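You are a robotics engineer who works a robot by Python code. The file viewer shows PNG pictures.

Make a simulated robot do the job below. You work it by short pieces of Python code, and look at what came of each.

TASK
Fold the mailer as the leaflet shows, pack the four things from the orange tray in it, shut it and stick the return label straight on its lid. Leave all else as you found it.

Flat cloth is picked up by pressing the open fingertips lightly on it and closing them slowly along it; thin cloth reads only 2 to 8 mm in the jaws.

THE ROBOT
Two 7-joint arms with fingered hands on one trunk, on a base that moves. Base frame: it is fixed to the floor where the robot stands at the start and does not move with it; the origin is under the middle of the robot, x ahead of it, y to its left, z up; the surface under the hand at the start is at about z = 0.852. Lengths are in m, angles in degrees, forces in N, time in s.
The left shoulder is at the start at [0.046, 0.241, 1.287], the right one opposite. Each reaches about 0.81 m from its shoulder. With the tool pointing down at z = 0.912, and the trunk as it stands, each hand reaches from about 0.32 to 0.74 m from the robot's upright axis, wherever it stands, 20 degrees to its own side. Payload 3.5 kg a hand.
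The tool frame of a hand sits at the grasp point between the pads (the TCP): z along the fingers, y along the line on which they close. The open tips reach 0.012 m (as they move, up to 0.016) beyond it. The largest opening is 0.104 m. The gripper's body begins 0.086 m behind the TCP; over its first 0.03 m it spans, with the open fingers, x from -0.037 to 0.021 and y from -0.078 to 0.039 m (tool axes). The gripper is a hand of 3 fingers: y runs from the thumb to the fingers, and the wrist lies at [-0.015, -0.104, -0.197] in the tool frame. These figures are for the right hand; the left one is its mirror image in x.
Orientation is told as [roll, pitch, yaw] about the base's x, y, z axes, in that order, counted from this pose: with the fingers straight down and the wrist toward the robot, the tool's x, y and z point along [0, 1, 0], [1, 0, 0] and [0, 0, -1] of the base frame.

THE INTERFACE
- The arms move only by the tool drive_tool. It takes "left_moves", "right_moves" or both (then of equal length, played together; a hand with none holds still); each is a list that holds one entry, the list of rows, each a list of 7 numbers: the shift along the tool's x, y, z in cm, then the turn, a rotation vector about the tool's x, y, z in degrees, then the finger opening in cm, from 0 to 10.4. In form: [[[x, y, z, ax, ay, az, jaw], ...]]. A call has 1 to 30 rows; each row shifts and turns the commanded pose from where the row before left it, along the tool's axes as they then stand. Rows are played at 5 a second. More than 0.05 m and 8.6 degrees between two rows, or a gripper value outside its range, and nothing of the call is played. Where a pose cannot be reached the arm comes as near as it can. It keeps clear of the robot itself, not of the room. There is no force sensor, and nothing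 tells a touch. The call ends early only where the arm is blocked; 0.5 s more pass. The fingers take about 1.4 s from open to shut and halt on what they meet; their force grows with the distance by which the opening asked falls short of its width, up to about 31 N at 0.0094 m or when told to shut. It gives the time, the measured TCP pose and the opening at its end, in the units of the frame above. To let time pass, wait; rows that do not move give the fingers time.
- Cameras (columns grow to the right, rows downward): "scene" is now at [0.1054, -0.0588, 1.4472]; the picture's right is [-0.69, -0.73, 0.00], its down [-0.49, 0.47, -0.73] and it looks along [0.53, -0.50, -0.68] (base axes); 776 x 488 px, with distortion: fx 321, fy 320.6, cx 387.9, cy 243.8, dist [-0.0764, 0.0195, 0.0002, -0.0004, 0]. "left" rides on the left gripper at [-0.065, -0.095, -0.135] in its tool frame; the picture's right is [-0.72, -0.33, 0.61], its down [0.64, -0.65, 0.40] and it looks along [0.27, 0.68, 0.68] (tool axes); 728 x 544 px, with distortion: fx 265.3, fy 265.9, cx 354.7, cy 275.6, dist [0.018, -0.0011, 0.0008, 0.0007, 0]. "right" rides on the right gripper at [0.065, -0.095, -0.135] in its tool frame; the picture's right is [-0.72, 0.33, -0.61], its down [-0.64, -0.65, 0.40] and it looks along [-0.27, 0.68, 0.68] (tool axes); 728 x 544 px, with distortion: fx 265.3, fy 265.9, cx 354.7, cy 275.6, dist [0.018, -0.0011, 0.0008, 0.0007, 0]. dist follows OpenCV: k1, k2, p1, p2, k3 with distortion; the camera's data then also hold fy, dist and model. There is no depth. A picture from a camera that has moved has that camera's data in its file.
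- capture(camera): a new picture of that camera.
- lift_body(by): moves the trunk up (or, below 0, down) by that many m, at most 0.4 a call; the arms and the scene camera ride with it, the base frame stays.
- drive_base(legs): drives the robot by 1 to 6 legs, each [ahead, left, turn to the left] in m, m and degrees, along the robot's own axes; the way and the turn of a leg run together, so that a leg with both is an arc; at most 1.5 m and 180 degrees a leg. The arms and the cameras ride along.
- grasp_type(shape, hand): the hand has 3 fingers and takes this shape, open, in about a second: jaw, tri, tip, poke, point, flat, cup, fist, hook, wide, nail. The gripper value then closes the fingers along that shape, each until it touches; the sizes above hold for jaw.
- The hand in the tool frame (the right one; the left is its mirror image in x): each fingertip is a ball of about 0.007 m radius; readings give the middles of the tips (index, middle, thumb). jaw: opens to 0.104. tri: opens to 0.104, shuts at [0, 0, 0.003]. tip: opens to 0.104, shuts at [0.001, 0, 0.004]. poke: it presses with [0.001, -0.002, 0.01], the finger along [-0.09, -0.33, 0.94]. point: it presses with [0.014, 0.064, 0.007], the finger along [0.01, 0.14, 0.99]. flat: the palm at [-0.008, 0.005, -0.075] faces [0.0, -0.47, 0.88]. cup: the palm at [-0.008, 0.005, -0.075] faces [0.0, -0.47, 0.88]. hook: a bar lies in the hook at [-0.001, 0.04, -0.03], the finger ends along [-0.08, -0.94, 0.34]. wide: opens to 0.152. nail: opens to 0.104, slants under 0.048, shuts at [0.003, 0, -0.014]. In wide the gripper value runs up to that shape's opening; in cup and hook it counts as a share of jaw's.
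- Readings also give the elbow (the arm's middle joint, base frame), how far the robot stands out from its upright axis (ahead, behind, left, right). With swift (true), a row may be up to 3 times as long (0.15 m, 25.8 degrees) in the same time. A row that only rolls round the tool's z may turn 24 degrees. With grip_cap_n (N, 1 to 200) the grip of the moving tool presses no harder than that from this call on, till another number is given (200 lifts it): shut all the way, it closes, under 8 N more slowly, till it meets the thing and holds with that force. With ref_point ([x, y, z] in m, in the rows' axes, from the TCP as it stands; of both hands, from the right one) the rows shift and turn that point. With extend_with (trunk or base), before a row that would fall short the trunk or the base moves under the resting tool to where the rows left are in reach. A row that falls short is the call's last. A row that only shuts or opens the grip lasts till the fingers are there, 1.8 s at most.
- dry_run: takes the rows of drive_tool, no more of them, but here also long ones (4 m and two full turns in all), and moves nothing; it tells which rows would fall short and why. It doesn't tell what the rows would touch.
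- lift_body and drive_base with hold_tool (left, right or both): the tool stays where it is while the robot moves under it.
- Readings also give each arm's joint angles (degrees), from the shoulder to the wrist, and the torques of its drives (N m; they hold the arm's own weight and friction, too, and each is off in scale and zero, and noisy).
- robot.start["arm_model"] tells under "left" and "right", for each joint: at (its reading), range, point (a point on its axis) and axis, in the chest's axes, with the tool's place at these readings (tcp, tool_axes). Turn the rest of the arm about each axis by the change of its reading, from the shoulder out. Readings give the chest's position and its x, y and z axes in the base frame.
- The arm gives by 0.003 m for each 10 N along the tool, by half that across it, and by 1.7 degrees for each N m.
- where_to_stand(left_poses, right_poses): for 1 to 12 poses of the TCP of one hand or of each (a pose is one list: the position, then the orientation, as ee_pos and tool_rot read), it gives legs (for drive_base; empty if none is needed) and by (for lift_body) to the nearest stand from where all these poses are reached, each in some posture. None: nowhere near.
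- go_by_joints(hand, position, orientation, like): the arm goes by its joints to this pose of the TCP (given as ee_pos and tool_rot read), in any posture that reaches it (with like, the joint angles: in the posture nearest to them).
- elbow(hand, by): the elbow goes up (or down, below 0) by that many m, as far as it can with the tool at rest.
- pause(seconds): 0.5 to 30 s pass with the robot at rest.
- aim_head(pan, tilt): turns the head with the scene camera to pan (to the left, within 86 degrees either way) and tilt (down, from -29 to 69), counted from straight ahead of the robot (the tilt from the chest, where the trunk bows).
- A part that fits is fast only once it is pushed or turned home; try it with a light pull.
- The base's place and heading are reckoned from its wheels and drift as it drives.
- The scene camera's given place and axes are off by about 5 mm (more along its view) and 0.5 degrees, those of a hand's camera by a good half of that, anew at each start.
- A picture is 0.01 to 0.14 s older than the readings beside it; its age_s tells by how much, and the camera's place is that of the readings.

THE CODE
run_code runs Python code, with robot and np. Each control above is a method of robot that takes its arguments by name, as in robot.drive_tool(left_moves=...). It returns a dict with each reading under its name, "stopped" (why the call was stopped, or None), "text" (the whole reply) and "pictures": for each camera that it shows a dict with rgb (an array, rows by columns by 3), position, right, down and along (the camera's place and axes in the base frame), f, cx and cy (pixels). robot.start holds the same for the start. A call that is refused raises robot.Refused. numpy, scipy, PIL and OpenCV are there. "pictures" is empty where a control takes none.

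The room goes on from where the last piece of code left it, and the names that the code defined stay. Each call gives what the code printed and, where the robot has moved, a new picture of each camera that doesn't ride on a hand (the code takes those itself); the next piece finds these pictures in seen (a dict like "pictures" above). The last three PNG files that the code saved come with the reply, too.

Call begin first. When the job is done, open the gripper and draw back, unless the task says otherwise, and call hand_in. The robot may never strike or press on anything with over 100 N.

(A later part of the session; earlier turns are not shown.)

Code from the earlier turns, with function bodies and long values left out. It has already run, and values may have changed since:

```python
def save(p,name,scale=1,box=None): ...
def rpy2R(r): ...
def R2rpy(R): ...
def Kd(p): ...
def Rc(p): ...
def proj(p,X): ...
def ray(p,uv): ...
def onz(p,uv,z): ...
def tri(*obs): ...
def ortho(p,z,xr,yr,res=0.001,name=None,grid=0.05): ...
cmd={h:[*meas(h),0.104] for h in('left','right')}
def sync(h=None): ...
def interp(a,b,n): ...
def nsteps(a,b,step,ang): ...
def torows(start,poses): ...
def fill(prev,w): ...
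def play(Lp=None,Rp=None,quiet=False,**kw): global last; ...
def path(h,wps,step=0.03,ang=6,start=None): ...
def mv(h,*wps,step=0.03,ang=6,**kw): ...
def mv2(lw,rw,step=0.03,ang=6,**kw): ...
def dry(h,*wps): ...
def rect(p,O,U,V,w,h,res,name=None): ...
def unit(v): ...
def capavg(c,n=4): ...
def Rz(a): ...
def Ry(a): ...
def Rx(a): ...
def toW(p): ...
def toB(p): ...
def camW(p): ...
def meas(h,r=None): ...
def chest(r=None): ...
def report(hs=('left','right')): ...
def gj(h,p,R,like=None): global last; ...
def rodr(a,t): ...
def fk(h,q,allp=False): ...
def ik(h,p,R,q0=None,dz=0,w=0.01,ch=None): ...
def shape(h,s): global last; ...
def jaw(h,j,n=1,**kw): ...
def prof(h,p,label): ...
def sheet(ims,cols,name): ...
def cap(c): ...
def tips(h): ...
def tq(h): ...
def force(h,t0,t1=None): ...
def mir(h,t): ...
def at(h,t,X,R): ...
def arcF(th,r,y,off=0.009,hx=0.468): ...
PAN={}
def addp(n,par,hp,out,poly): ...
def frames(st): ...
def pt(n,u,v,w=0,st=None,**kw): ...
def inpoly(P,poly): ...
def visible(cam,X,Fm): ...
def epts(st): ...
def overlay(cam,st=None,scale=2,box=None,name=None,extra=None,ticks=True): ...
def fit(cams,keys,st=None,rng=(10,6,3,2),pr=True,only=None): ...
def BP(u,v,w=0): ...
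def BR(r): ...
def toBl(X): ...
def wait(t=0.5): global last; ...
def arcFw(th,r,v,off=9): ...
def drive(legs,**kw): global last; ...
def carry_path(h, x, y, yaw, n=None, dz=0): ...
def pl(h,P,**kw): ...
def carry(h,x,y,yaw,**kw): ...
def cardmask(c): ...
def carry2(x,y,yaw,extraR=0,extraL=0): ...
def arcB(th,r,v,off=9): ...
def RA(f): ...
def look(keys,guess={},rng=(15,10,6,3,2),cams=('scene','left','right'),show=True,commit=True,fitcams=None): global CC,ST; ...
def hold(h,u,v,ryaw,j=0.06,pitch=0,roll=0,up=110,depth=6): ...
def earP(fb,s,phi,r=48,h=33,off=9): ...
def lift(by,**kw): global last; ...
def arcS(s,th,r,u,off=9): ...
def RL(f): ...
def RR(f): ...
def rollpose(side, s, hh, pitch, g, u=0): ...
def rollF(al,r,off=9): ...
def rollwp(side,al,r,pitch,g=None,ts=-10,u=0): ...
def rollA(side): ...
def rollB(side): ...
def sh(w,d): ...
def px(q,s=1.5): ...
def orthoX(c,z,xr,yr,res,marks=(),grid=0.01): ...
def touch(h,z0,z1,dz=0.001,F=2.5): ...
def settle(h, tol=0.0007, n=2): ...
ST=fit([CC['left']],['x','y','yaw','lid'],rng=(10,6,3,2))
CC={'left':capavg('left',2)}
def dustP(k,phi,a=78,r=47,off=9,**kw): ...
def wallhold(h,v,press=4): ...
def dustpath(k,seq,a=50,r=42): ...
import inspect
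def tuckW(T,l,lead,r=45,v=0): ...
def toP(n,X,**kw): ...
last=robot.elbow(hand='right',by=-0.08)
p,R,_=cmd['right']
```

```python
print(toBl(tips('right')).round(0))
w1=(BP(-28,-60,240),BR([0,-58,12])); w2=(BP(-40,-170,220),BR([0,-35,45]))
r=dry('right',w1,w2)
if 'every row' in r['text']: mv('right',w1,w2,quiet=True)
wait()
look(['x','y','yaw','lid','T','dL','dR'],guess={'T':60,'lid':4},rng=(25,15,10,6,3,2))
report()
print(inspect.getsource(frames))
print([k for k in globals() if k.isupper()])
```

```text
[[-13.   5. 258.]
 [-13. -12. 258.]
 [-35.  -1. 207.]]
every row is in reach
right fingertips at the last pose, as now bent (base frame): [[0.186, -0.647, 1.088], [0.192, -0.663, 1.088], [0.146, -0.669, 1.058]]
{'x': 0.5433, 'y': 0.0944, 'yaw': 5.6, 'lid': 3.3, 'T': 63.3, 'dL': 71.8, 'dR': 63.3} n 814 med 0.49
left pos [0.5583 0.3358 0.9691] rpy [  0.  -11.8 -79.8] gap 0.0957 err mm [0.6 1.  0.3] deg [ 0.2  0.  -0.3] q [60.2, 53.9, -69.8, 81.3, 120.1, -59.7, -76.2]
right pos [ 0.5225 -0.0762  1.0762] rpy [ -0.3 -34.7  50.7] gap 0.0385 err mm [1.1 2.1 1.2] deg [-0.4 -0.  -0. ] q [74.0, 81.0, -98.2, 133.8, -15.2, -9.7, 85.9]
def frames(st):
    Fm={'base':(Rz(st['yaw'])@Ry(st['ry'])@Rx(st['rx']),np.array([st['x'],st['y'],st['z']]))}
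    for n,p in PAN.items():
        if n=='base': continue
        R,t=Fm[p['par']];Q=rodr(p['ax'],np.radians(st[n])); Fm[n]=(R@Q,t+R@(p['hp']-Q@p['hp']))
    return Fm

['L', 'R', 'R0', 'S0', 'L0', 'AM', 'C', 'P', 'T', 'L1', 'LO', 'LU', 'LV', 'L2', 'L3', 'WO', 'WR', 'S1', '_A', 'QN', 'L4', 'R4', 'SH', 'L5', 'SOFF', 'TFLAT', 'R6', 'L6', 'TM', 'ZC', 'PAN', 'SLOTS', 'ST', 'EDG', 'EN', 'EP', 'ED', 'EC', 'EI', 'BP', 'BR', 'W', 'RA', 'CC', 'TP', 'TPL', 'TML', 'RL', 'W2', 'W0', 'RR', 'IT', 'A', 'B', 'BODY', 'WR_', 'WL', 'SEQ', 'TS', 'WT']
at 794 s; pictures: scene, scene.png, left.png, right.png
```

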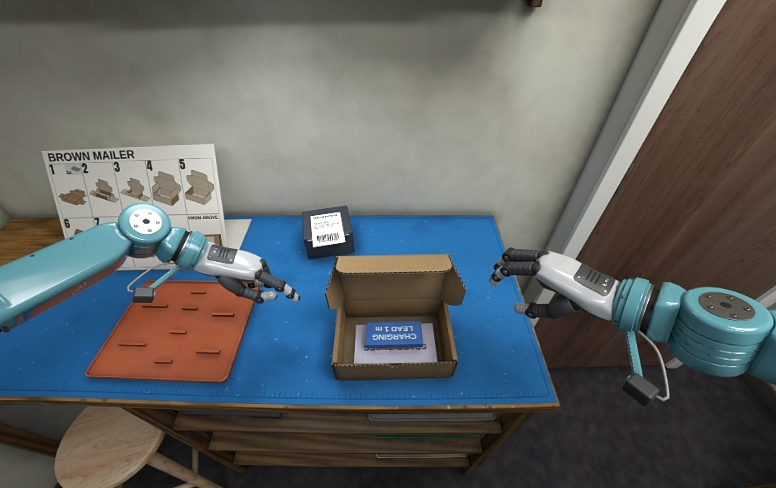

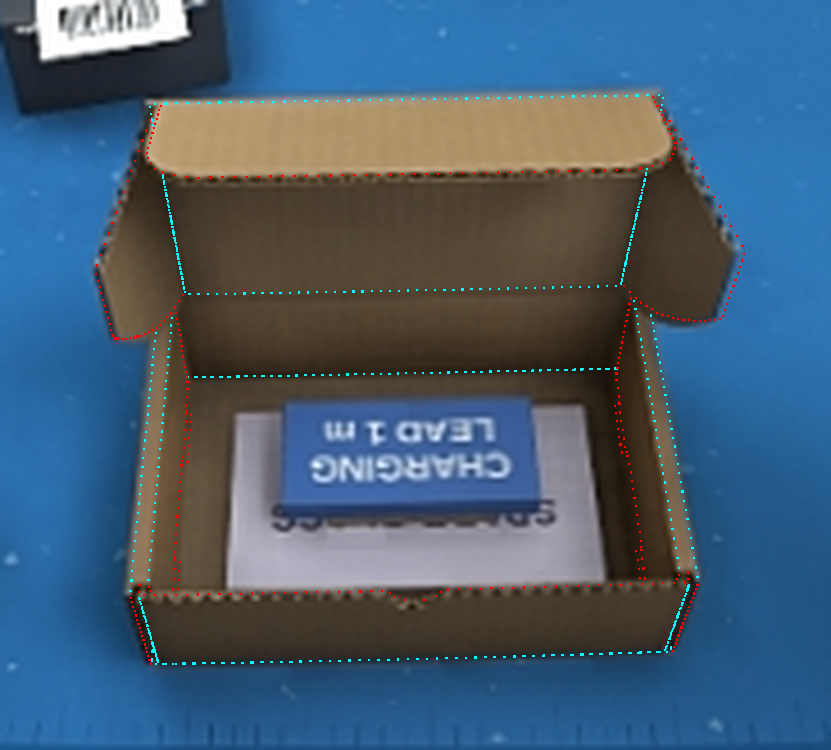

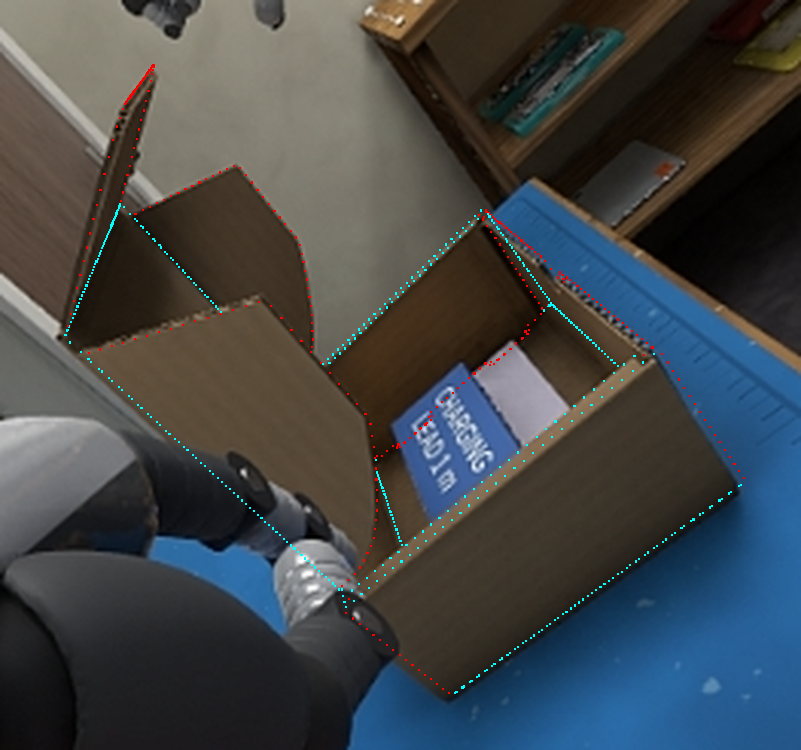

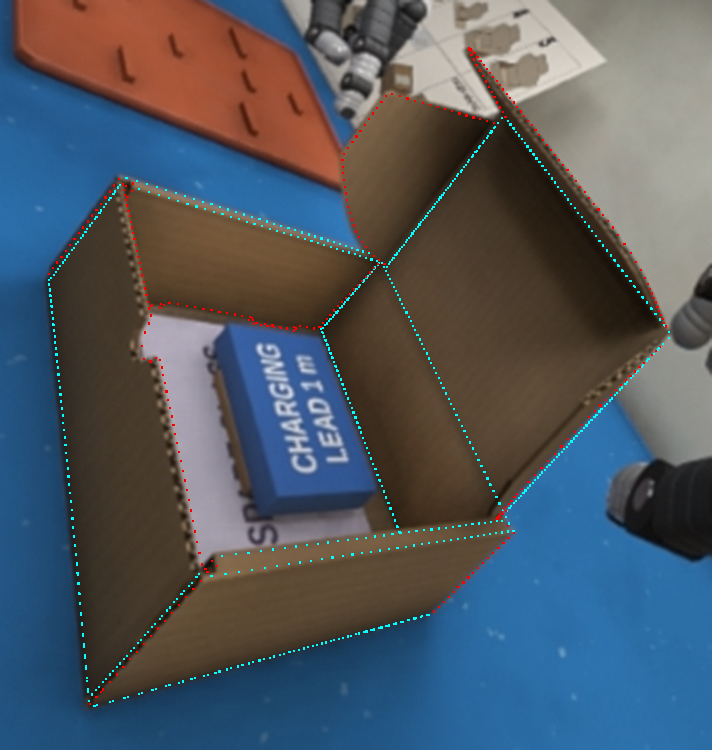

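```python
print({k:(np.round(np.array(v)*1000,1).tolist() if k in('poly','hp') else v) for k,v in PAN['dL'].items()})
mv('right',(BP(-20,-240,150),BR([0,-15,75])),quiet=True)
shape('right','point'); wait(1.0)
TP=np.array(last['right_fingertips'][0]); TPL=mir('left',last['left_fingertips'][0]); print(TP,TPL)
def dW(k,phi,l,a=98,r=34,pitch=-14,yaw=80):
    h='left' if k=='L' else 'right'; T=TPL if k=='L' else TP; R=BR([0,pitch,-yaw if k=='L' else yaw])
    return at(h,T,dustP(k,phi,a=a,r=r,lid=l),R)
CS=[(50,3.5),(70,3.5),(85,4),(97,6),(97,15),(97,25),(97,35),(96,45),(94,53),(92,60)]
for k,h in(('L','left'),('R','right')):
    Wk=[dW(k,*s) for s in CS]
    print([toBl(dustP(k,f,a=98,r=34,lid=l)).round(0).tolist() for f,l in CS])
    r=dry(h,sh(Wk[0],[0,30 if k=='L' else -30,0]),*Wk)
report()
```

```text
{'par': 'lid', 'hp': [0.0, 97.0, 0.0], 'ax': array([1., 0., 0.]), 'poly': [[139.5, 97.0, 0.0], [143.0, 110.0, 0.0], [152.0, 124.0, 0.0], [165.0, 136.0, 0.0], [180.0, 147.0, 0.0], [195.0, 156.0, 0.0], [243.0, 156.0, 0.0], [263.5, 97.0, 0.0]]}
right point [[0.0129, 0.066, -0.0005], [-0.0101, -0.008, -0.0519], [0.0191, 0.0329, -0.0273]] 0.0
[ 0.0144  0.0633 -0.0006] [ 0.0134  0.0632 -0.0007]
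[[43.0, 126.0, 164.0], [34.0, 117.0, 164.0], [29.0, 109.0, 163.0], [24.0, 102.0, 162.0], [10.0, 102.0, 153.0], [-4.0, 102.0, 142.0], [-15.0, 102.0, 128.0], [-25.0, 102.0, 112.0], [-30.0, 104.0, 99.0], [-33.0, 105.0, 87.0]]
every row is in reach
left fingertips at the last pose, as now bent (base frame): [[0.279, -0.413, 0.941], [0.322, -0.339, 0.979], [0.284, -0.376, 0.96]]
[[43.0, -126.0, 164.0], [34.0, -117.0, 164.0], [29.0, -109.0, 163.0], [24.0, -102.0, 162.0], [10.0, -102.0, 153.0], [-4.0, -102.0, 142.0], [-15.0, -102.0, 128.0], [-25.0, -102.0, 112.0], [-30.0, -104.0, 99.0], [-33.0, -105.0, 87.0]]
every row is in reach
right fingertips at the last pose, as now bent (base frame): [[0.197, -0.605, 0.942], [0.172, -0.686, 0.981], [0.173, -0.634, 0.961]]
left pos [0.5583 0.3357 0.9691] rpy [  0.  -11.8 -79.8] gap 0.0957 err mm [0.7 0.9 0.3] deg [ 0.2  0.  -0.3] q [60.5, 54.1, -69.8, 81.7, 120.1, -59.8, -75.9]
right pos [ 0.5475 -0.1443  1.0063] rpy [  0.  -14.8  80.4] gap 0.0 err mm [0.7 2.1 1.3] deg [-0.2  0.  -0.2] q [108.3, 64.6, -134.3, 100.8, -22.2, 35.2, 87.4]
at 799 s; pictures: scene
```

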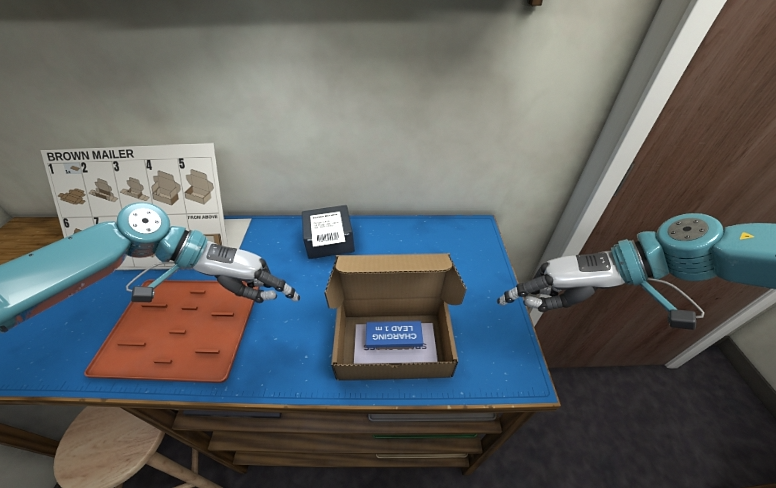

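```python
look(['x','y','yaw','lid','T','dL','dR'],rng=(6,3,2),show=False)
def both(seq,step=0.006,**kw):
    mv2([dW('L',*s,a=95) for s in seq],[dW('R',*s,a=95) for s in seq],step=step,quiet=True,**kw)
mv2([sh(dW('L',50,3.5,a=95),[0,25,0])],[sh(dW('R',50,3.5,a=95),[0,-25,0])],quiet=True)
both([(50,3.5)],step=0.012); wait(); tl0=tq('left'); tr0=tq('right')
both([(70,3.5),(85,4),(97,6)]); wait()
print(force('left',tl0).round(1),force('right',tr0).round(1),toBl(tips('left')[0]).round(0),toBl(tips('right')[0]).round(0))
look(['x','y','yaw','lid','T','dL','dR'],guess={'dL':96,'dR':96,'lid':6},rng=(10,6,3,2))
```

```text
{'x': 0.5435, 'y': 0.0952, 'yaw': 5.1, 'lid': 3.1, 'T': 64.0, 'dL': 73.6, 'dR': 67.2} n 760 med 0.5
[ 0.6  1.4 -1.1] [ 1.1 -3.5  0.8] [ 25. 105. 156.] [  26. -102.  158.]
{'x': 0.5435, 'y': 0.0948, 'yaw': 5.4, 'lid': 7.9, 'T': 61.7, 'dL': 93.2, 'dR': 97.5} n 731 med 0.51
at 804 s; pictures: scene, scene.png, left.png, right.png
```

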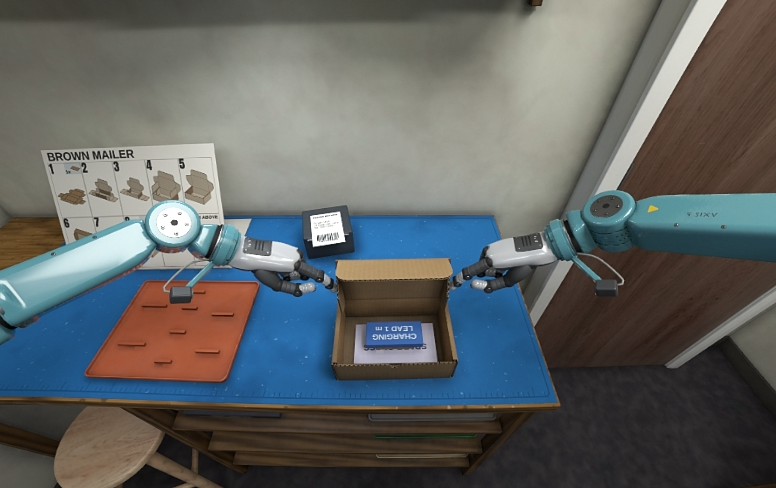

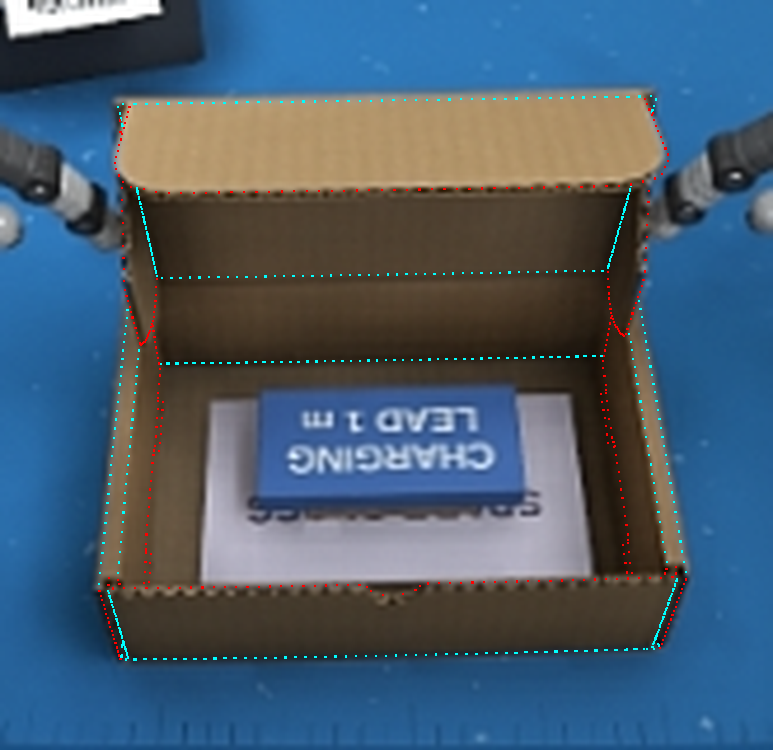

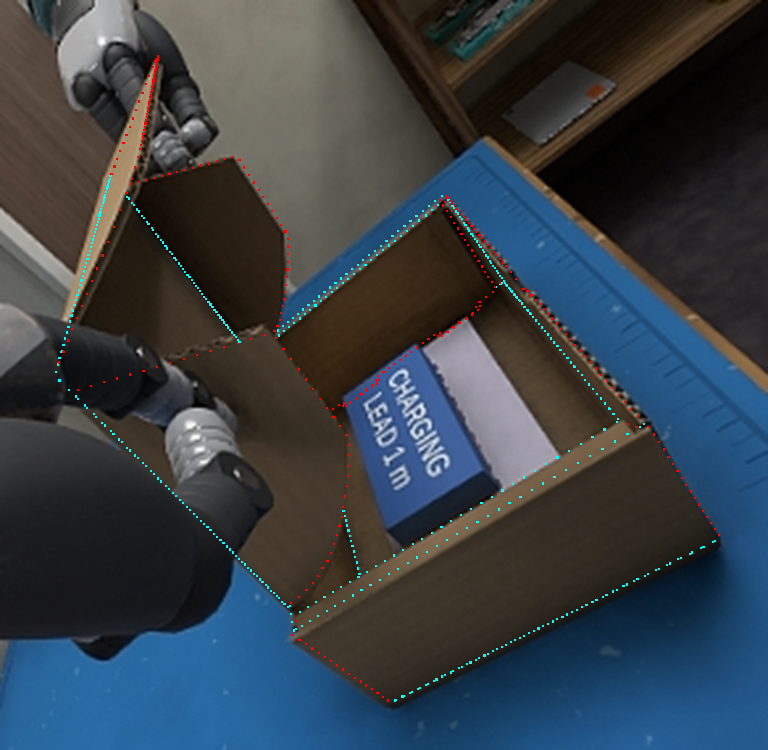

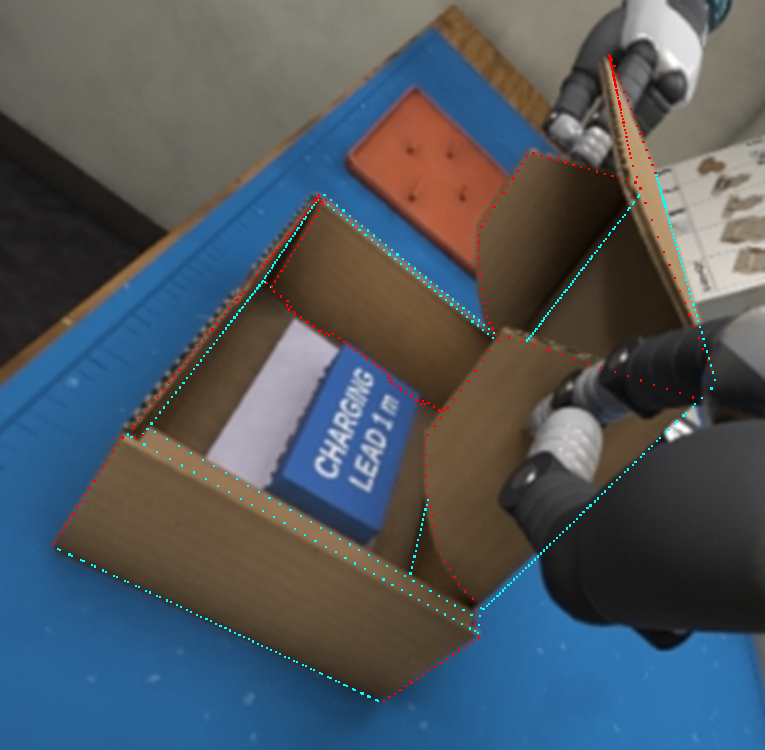

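```python
def both(seq,step=0.006,**kw):
    mv2([dW('L',s[0]+3,s[1],a=95) for s in seq],[dW('R',*s,a=95) for s in seq],step=step,quiet=True,**kw)
for s in [(97,8),(97,16),(97,25),(97,35),(97,45)]:
    both([s]); print(s,force('left',tl0).round(1),force('right',tr0).round(1),toBl(tips('left')[0]).round(0),toBl(tips('right')[0]).round(0))
wait()
look(['x','y','yaw','lid','T','dL','dR'],guess={'dL':96,'dR':96,'lid':43},rng=(20,15,10,6,3,2))
print(toP('dL',tips('left')[0]).round(0),toP('dR',tips('right')[0]).round(0))
```

```text
(97, 8) [ 0.4  1.6 -0.7] [ 0.5 -2.6  1.2] [ 19.  98. 158.] [  22. -101.  158.]
(97, 16) [ 0.5  0.4 -0.3] [ 0.6 -1.4  0.6] [  9. 101. 149.] [  12. -101.  149.]
(97, 25) [ 0.4  0.7 -0.3] [ 0.8 -2.5  2.6] [ -3. 101. 138.] [  -2. -100.  139.]
(97, 35) [ 0.4  0.1 -0.3] [ 0.  -2.3  2.9] [-15. 100. 123.] [ -12. -101.  125.]
(97, 45) [0.4 0.5 0.2] [ 1.  -1.3  2.4] [-24. 100. 109.] [ -24. -101.  111.]
{'x': 0.5437, 'y': 0.0957, 'yaw': 5.4, 'lid': 58.2, 'T': 23.4, 'dL': 79.7, 'dR': 77.7} n 456 med 0.51
[238. 111.   0.] [ 239. -110.   -3.]
at 809 s; pictures: scene, scene.png, left.png, right.png
```

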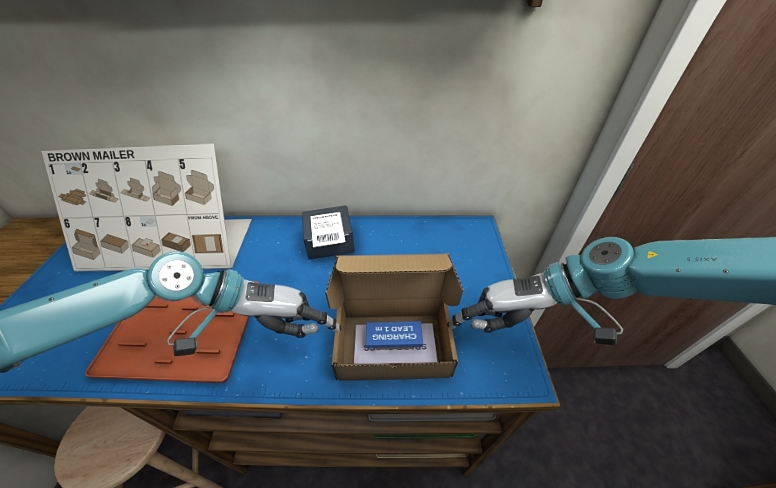

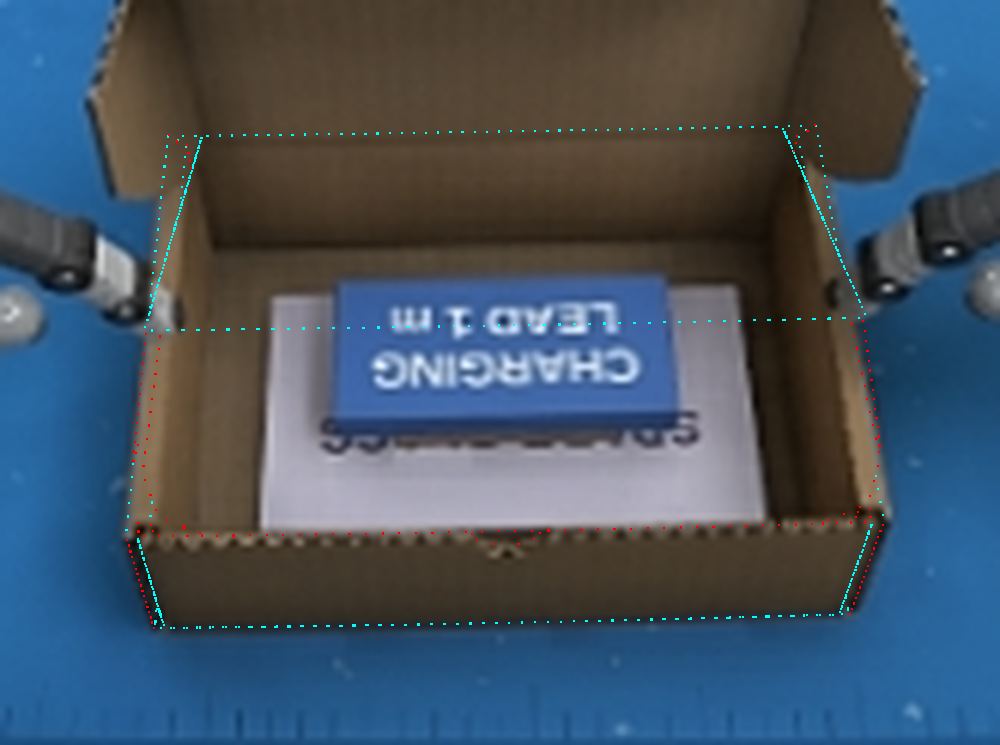

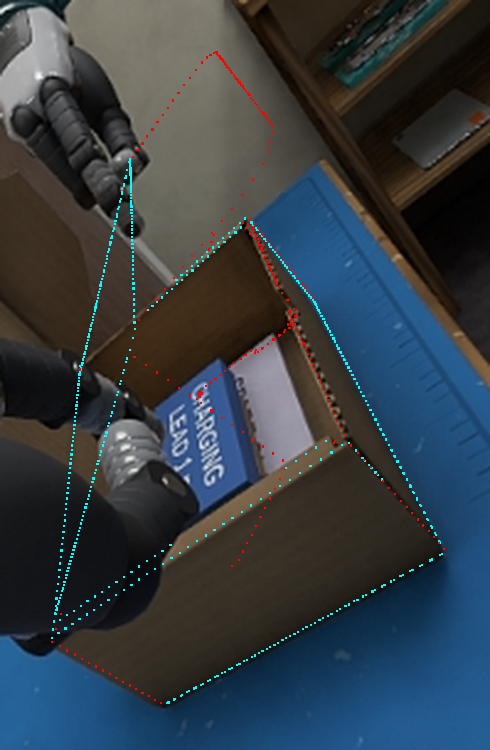

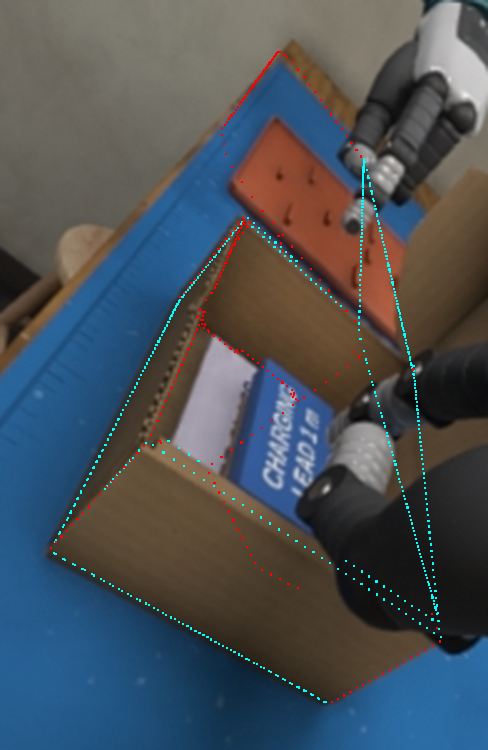

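```python
ST.update(lid=4,T=63,dL=72,dR=66)
mv2([sh(cmd['left'],[-15,20,0]),sh(cmd['left'],[-25,90,40])],[sh(cmd['right'],[-15,-20,0]),sh(cmd['right'],[-25,-90,40])],quiet=True)
shape('left','jaw'); shape('right','jaw')
play([[cmd['left'][0],cmd['left'][1],0.06]],[[cmd['right'][0],cmd['right'][1],0.06]],quiet=True); wait()
look(['x','y','yaw','lid','T','dL','dR'],rng=(10,6,3,2))
print(last['left_fingertips'],last['right_fingertips'])
def nrm(v): return v/np.linalg.norm(v)
def cornerW(k,phi,l,back=0,at_=92,rt=30,af=104,vf=72,beta=None):
    h='left' if k=='L' else 'right'; s=1 if k=='L' else -1
    Rl,_=frames({**ST,'lid':l})['lid']; ah=Rl[:,0]; vh=Rl[:,1]*s; nh=Rl[:,2]
    beta=np.radians(20+l*0.45 if beta is None else beta)
    Pt=dustP(k,phi,a=at_,r=rt,lid=l); Pf0=pt('lid',137+af,s*vf,-9-back,lid=l); Pf=Pf0.copy()
    for _ in range(4):
        y=nrm(Pf-Pt); z=-ah*np.cos(beta)+nrm(nh*0.57-vh*0.82)*np.sin(beta); z=nrm(z-y*(z@y)); x=np.cross(y,z); R=np.c_[x,y,z]
        d=max((R@mir(h,[o,0,0]))@nh for o in(0.006,-0.011)); Pf=Pf0-nh*d
    D=np.linalg.norm(Pf-Pt)
    return ((Pf+Pt)/2+y*0.0005-z*0.0032,R,D-0.015+0.001)
CS=[(50,4,8),(70,4,5),(85,4,2),(97,5,0),(97,15,0),(97,25,0),(97,35,0),(96,45,0),(94,53,0),(92,60,0)]
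for k,h in(('L','left'),('R','right')):
    Wk=[cornerW(k,*s) for s in CS]
    for w in Wk: print(toBl(w[0]).round(0),np.round(R2rpy(w[1])),round(w[2],4),(w[0]+w[1]@mir(h,[-0.015,-0.104,-0.197])).round(3))
    w=Wk[0]; r=dry(h,(w[0]-w[1][:,2]*0.07,w[1],w[2]),*Wk)
```

```text
left jaw [[-0.0057, 0.0591, 0.0025], [0.0111, 0.054, 0.0042], [-0.0009, -0.0567, 0.0032]] 0.0984
right jaw [[0.0066, 0.0586, 0.0024], [-0.0103, 0.055, 0.0045], [0.0016, -0.0554, 0.0025]] 0.0965
{'x': 0.5458, 'y': 0.0949, 'yaw': 6.9, 'lid': 4.2, 'T': 62.3, 'dL': 75.2, 'dR': 71.3} n 687 med 0.46
[[-0.0065, 0.0367, 0.0046], [0.0116, 0.0365, 0.0039], [0.0, -0.038, 0.0035]] [[0.0065, 0.0373, 0.0039], [-0.0104, 0.037, 0.0036], [0.0005, -0.0383, 0.0028]]
[ 65.  98. 169.] [-17. -13. -47.] 0.0514 [0.554 0.354 1.179]
[ 60.  95. 168.] [-19. -14. -39.] 0.0487 [0.53  0.347 1.175]
[ 56.  91. 168.] [-19. -15. -33.] 0.0445 [0.511 0.34  1.171]
[ 52.  88. 168.] [-20. -17. -29.] 0.0403 [0.492 0.333 1.165]
[ 35.  88. 163.] [-18. -25. -31.] 0.0403 [0.462 0.339 1.14 ]
[ 19.  89. 156.] [-15. -33. -35.] 0.0402 [0.437 0.346 1.111]
[  5.  89. 145.] [-11. -40. -40.] 0.0402 [0.418 0.353 1.08 ]
[ -7.  89. 133.] [ -5. -46. -48.] 0.0403 [0.407 0.36  1.049]
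[-16.  90. 122.] [  3. -49. -56.] 0.0407 [0.404 0.366 1.027]
[-21.  90. 111.] [ 10. -51. -65.] 0.0411 [0.403 0.371 1.009]
every row is in reach
left fingertips at the last pose, as now bent (base frame): [[0.277, -0.458, 0.991], [0.294, -0.457, 0.993], [0.287, -0.41, 0.934]]
[ 65. -98. 169.] [ 17. -13.  60.] 0.0514 [ 0.616 -0.155  1.179]
[ 60. -95. 168.] [ 19. -14.  53.] 0.0487 [ 0.59  -0.154  1.175]
[ 56. -91. 168.] [ 19. -15.  47.] 0.0445 [ 0.571 -0.151  1.171]
[ 52. -88. 168.] [ 20. -17.  43.] 0.0403 [ 0.551 -0.149  1.165]
[ 35. -88. 163.] [ 18. -25.  45.] 0.0403 [ 0.523 -0.163  1.14 ]
[ 19. -89. 156.] [ 15. -33.  48.] 0.0402 [ 0.5   -0.175  1.111]
[  5. -89. 145.] [ 11. -40.  54.] 0.0402 [ 0.484 -0.186  1.08 ]
[ -7. -89. 133.] [  5. -46.  61.] 0.0403 [ 0.475 -0.196  1.049]
[-16. -90. 122.] [ -3. -49.  70.] 0.0407 [ 0.473 -0.202  1.027]
[-21. -90. 111.] [-10. -51.  79.] 0.0411 [ 0.473 -0.207  1.009]
every row is in reach
right fingertips at the last pose, as now bent (base frame): [[0.231, -0.574, 0.992], [0.242, -0.586, 0.994], [0.204, -0.615, 0.936]]
at 815 s; pictures: scene, scene.png, left.png, right.png
```

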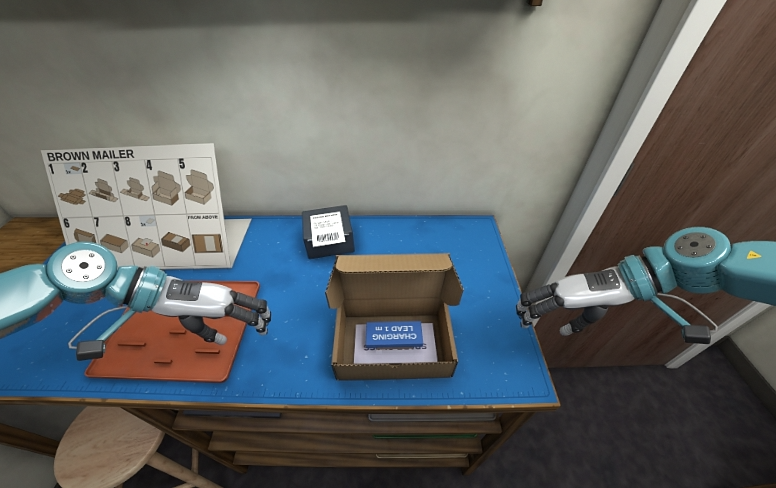

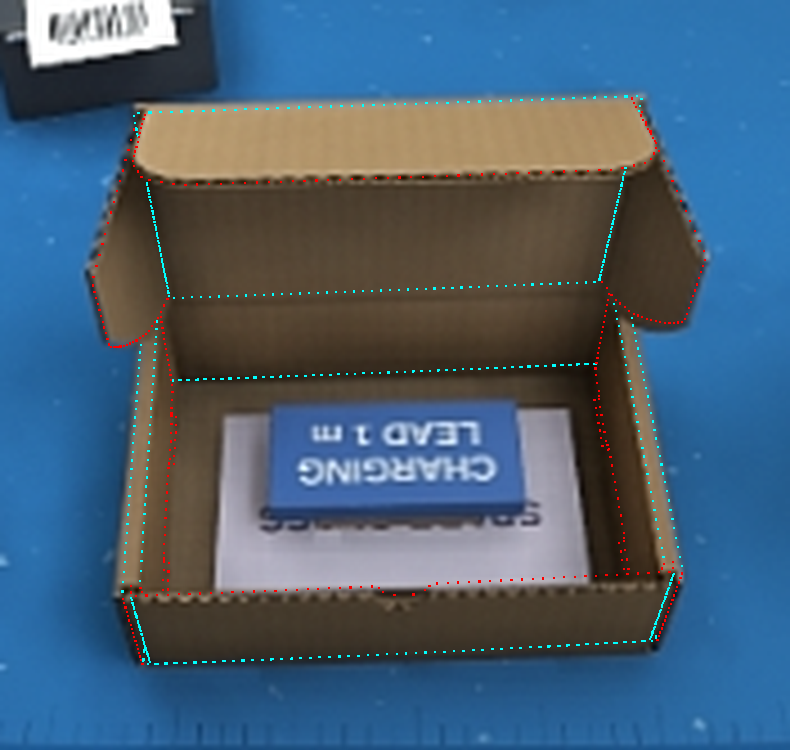

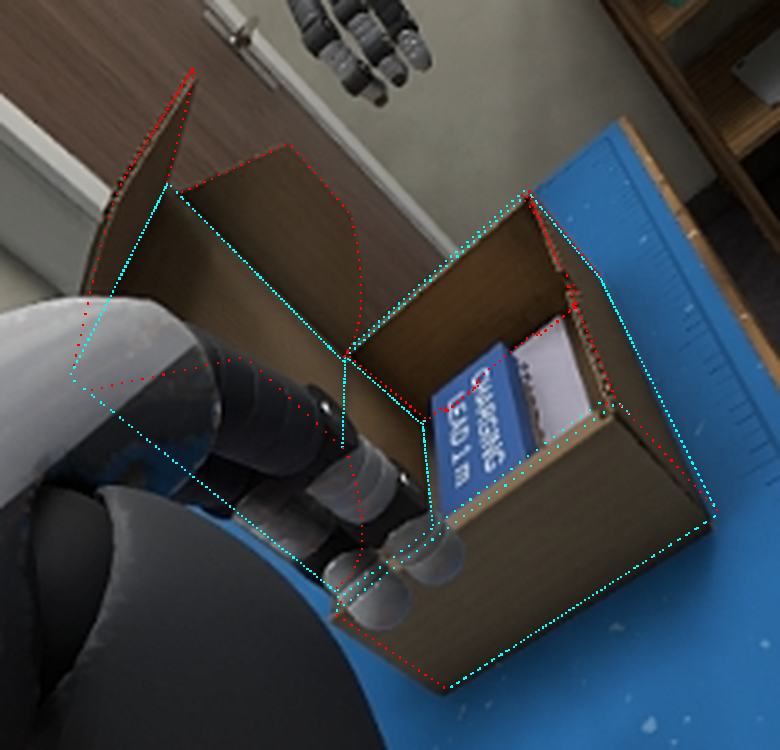

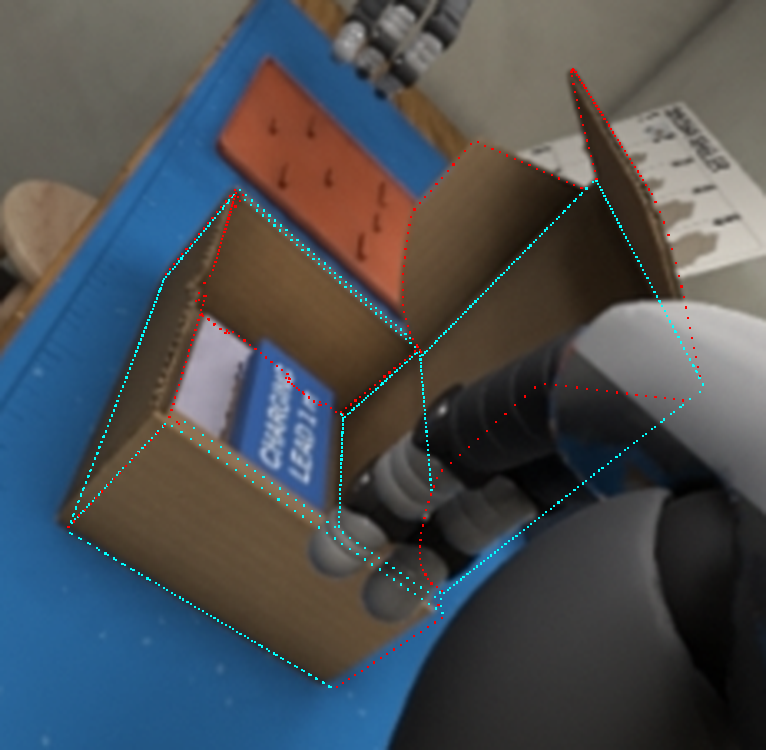

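```python
ST.update(x=0.5436,y=0.0952,yaw=5.4,lid=3.5)
def cw(k,*a,**kw):
    w=cornerW(k,*a,**kw); return (w[0],w[1],0.040)
wl=cw('L',99,4); wr=cw('R',98,4)
offs=[[0,100,30],[8,70,5],[8,30,0]]
rl=dry('left',*[sh(wl,o) for o in offs]); rr=dry('right',*[sh(wr,[o[0],-o[1],o[2]]) for o in offs])
if 'every row' in rl['text'] and 'every row' in rr['text']:
    mv2([sh(wl,o) for o in offs],[sh(wr,[o[0],-o[1],o[2]]) for o in offs],step=0.02,quiet=True); wait(); tl0=tq('left'); tr0=tq('right')
    offs=[[5,4,0],[0,0,0]]
    mv2([sh(wl,o) for o in offs],[sh(wr,[o[0],-o[1],o[2]]) for o in offs],step=0.006); wait()
    print(force('left',tl0).round(1),force('right',tr0).round(1))
    look(['x','y','yaw','lid','T','dL','dR'],guess={'dL':96,'dR':96,'lid':5},rng=(6,3,2))
    for h,k in(('left','dL'),('right','dR')): print(toP('lid',tips(h)[:2]).round(0).tolist(),toP(k,tips(h)[2]).round(0))
```

```text
every row is in reach
left fingertips at the last pose, as now bent (base frame): [[0.385, -0.474, 1.031], [0.4, -0.467, 1.026], [0.353, -0.409, 1.009]]
every row is in reach
right fingertips at the last pose, as now bent (base frame): [[0.313, -0.639, 1.032], [0.317, -0.655, 1.027], [0.243, -0.659, 1.01]]
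left pos [0.5884 0.1864 1.0235] rpy [-20.1 -16.  -29.5] gap 0.0378 err mm [-0.2 -1.2  0.7] deg [ 0.   0.2 -0.5] q [64.7, 48.8, -78.4, 106.6, 62.5, -29.3, 31.3]
right pos [0.6063 0.0143 1.0234] rpy [ 19.8 -15.7  40.3] gap 0.0409 err mm [1.  1.6 0.6] deg [-0.4  0.2 -0.1] q [104.9, 42.1, -131.6, 104.2, -16.1, -3.2, 131.6]
[-1.3  3.6  0.5] [ 1.2 -1.  -2.2]
{'x': 0.5438, 'y': 0.0942, 'yaw': 5.6, 'lid': 5.5, 'T': 61.2, 'dL': 96.1, 'dR': 98.7} n 682 med 0.5
[[243.0, 67.0, -12.0], [236.0, 79.0, -22.0]] [230. 126.  -7.]
[[242.0, -65.0, -13.0], [236.0, -76.0, -24.0]] [ 230. -125.   -6.]
at 821 s; pictures: scene, scene.png, left.png, right.png
```

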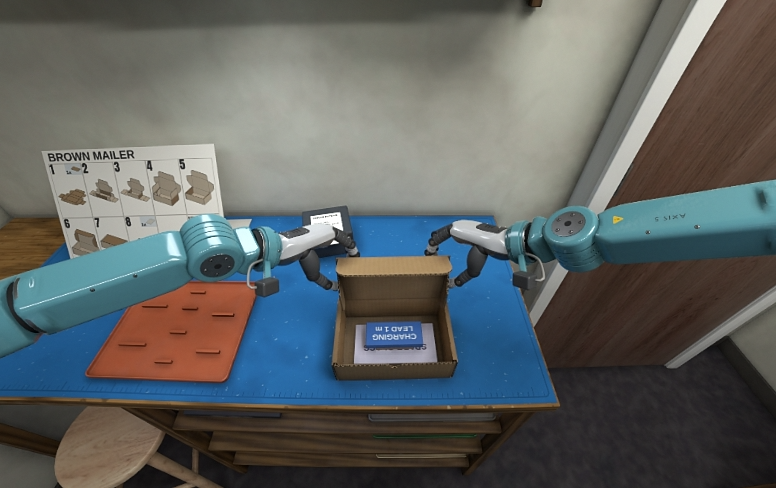

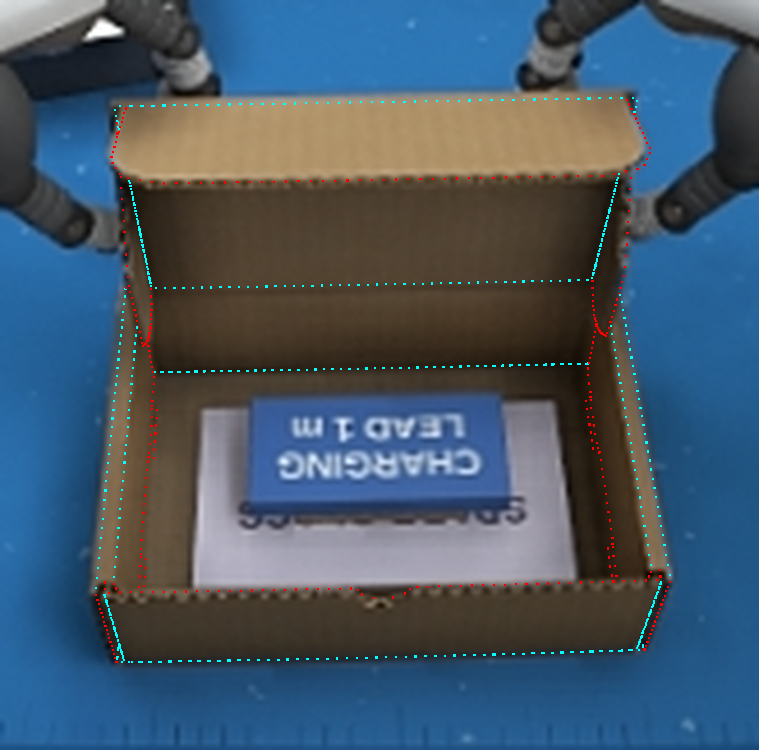

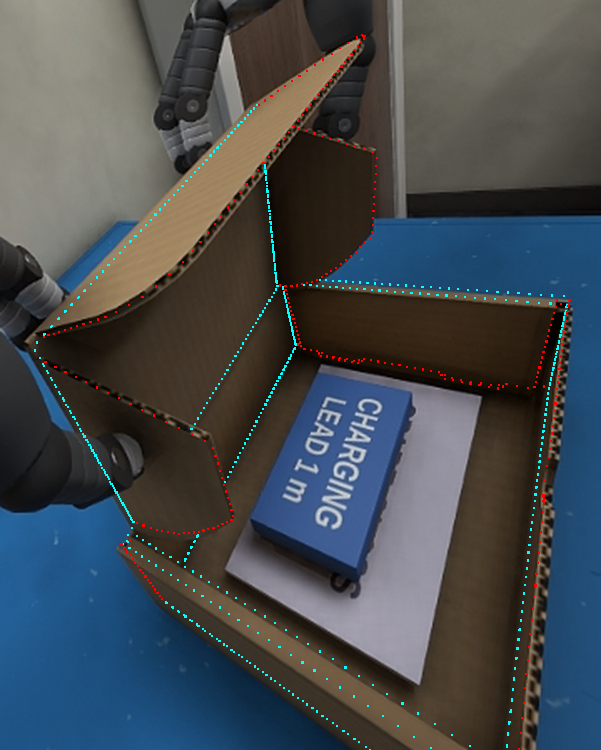

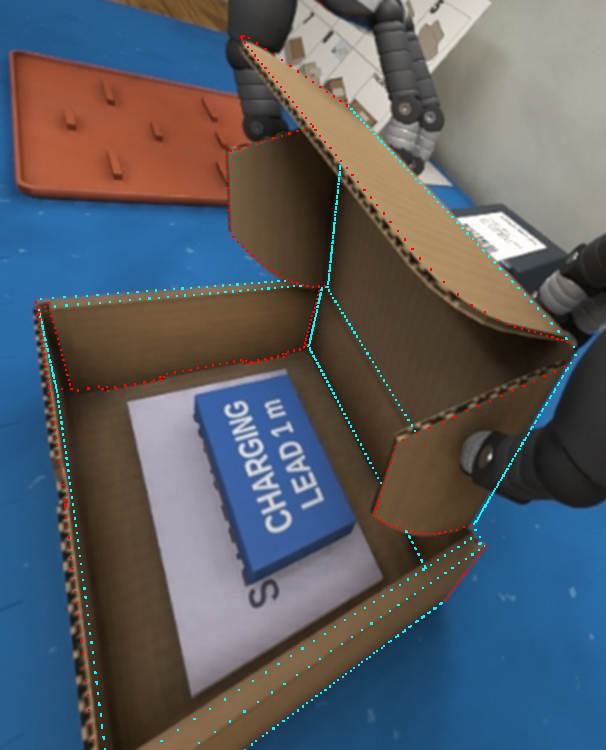

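```python
def tip(seq,step=0.006):
    mv2([cw('L',s[0]+2,s[1]) for s in seq],[cw('R',*s) for s in seq],step=step,ang=3,quiet=True)
for l in (14,24):
    tip([(97,l)]); wait()
    print(l,force('left',tl0).round(1),force('right',tr0).round(1))
    st=look(['x','y','yaw','lid','T','dL','dR'],guess={'lid':l-2},rng=(10,6,3,2),commit=False,show=(l==24))
```

```text
14 [1.3 2.1 1. ] [ 1.7 -1.4 -0.6]
{'x': 0.5438, 'y': 0.0934, 'yaw': 5.7, 'lid': 12.5, 'T': 62.4, 'dL': 94.5, 'dR': 100.7} n 731 med 0.5
24 [ 7.2 -0.6 -0.1] [ 4.9  1.6 -3.3]
{'x': 0.5431, 'y': 0.0944, 'yaw': 5.8, 'lid': 22.5, 'T': 61.8, 'dL': 94.8, 'dR': 98.5} n 705 med 0.48
at 825 s; pictures: scene, scene.png, left.png, right.png
```

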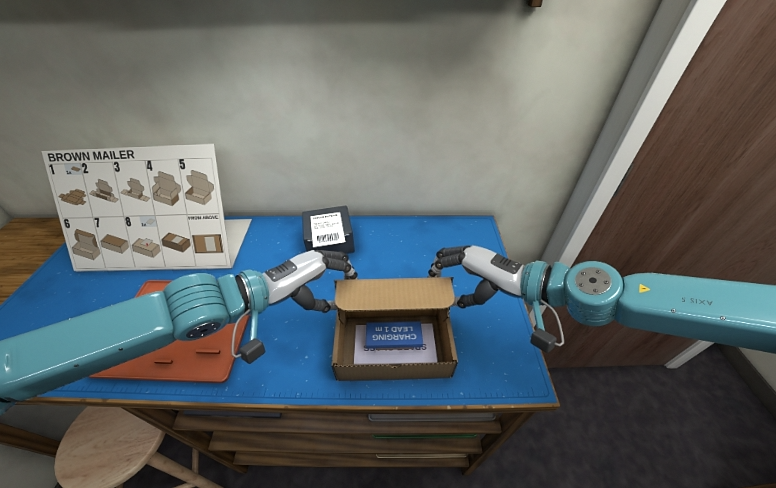

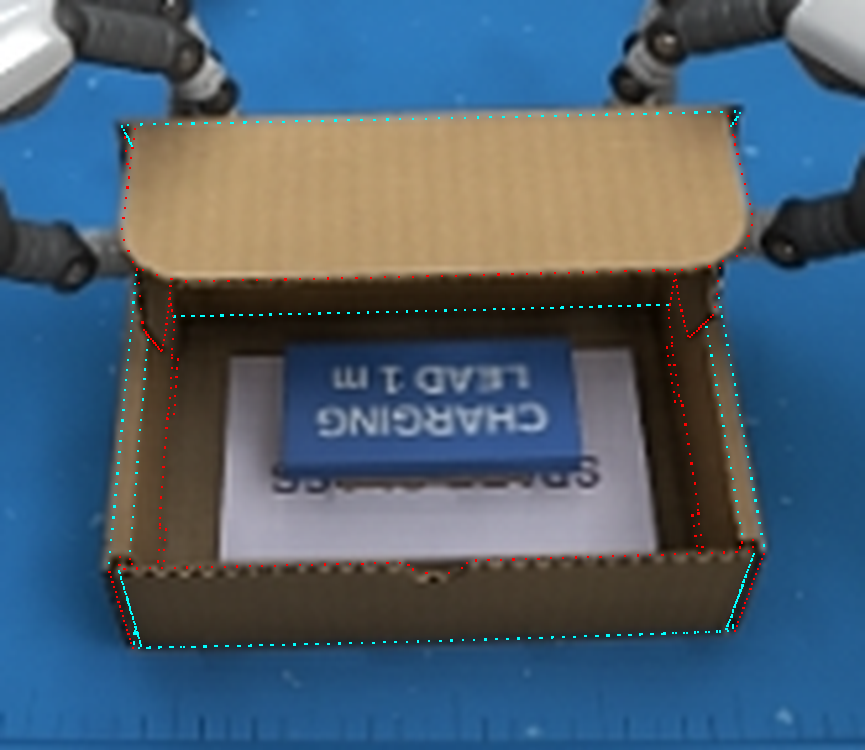

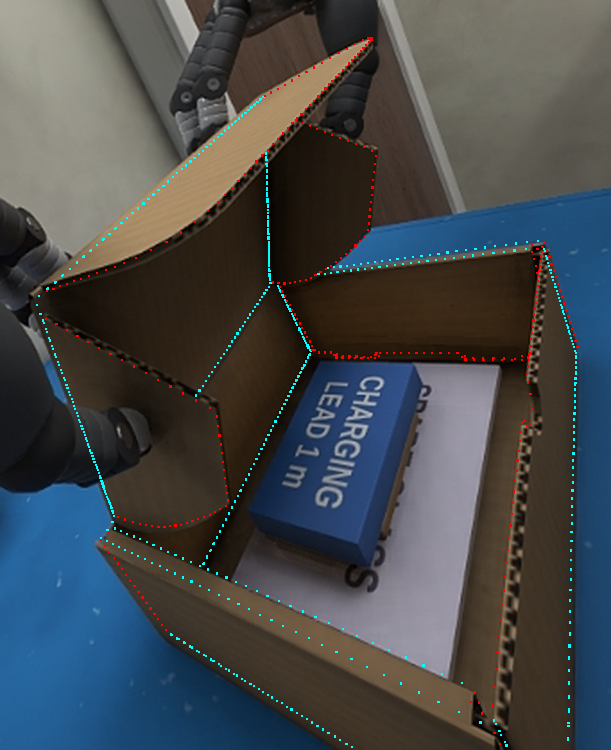

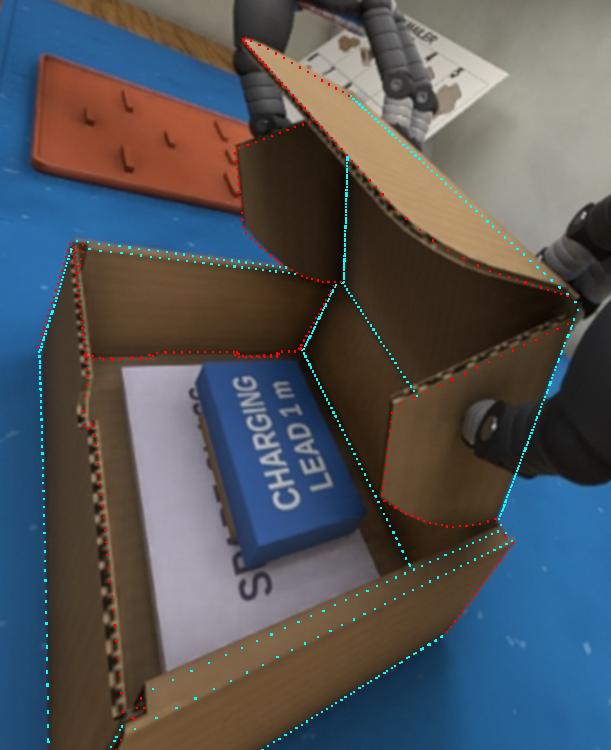

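```python
for f,l in ((97,35),(96,45),(94,55)):
    tip([(f,l)]); wait()
    st=look(['x','y','yaw','lid','T','dL','dR'],guess={'lid':l-2},rng=(10,6,3,2),commit=False,show=(l==55))
    if abs(st['lid']-l)>6 or abs(st['x']-ST['x'])>0.008:
        for c in CC: overlay(CC[c],st,scale=None,name=c+'.png')
        break
report(); print(toBl(tips('left')).round(0).tolist(),toBl(tips('right')).round(0).tolist())
```

```text
{'x': 0.5427, 'y': 0.0952, 'yaw': 5.7, 'lid': 32.6, 'T': 62.8, 'dL': 94.9, 'dR': 97.1} n 605 med 0.44
{'x': 0.5424, 'y': 0.0938, 'yaw': 5.7, 'lid': 43.1, 'T': 63.0, 'dL': 96.1, 'dR': 98.6} n 570 med 0.43
{'x': 0.5421, 'y': 0.0939, 'yaw': 5.7, 'lid': 52.6, 'T': 62.3, 'dL': 91.2, 'dR': 97.0} n 436 med 0.44
left pos [0.5183 0.1823 0.9732] rpy [  3.5 -51.  -58.8] gap 0.0387 err mm [ 0.5  0.9 -0.5] deg [-0.2  0.1 -0.3] q [31.8, 53.2, -68.1, 104.5, 21.2, 19.3, 23.0]
right pos [0.5351 0.0048 0.976 ] rpy [ -4.5 -49.8  70.4] gap 0.0396 err mm [-0.1  1.6  2.1] deg [-0.3  0.  -0.4] q [11.6, 42.9, -34.5, 102.6, -46.1, 28.9, 80.5]
[[-12.0, 68.0, 138.0], [2.0, 79.0, 134.0], [-23.0, 103.0, 95.0]] [[-14.0, -66.0, 139.0], [1.0, -75.0, 139.0], [-24.0, -102.0, 98.0]]
at 830 s; pictures: scene, scene.png, left.png, right.png
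```

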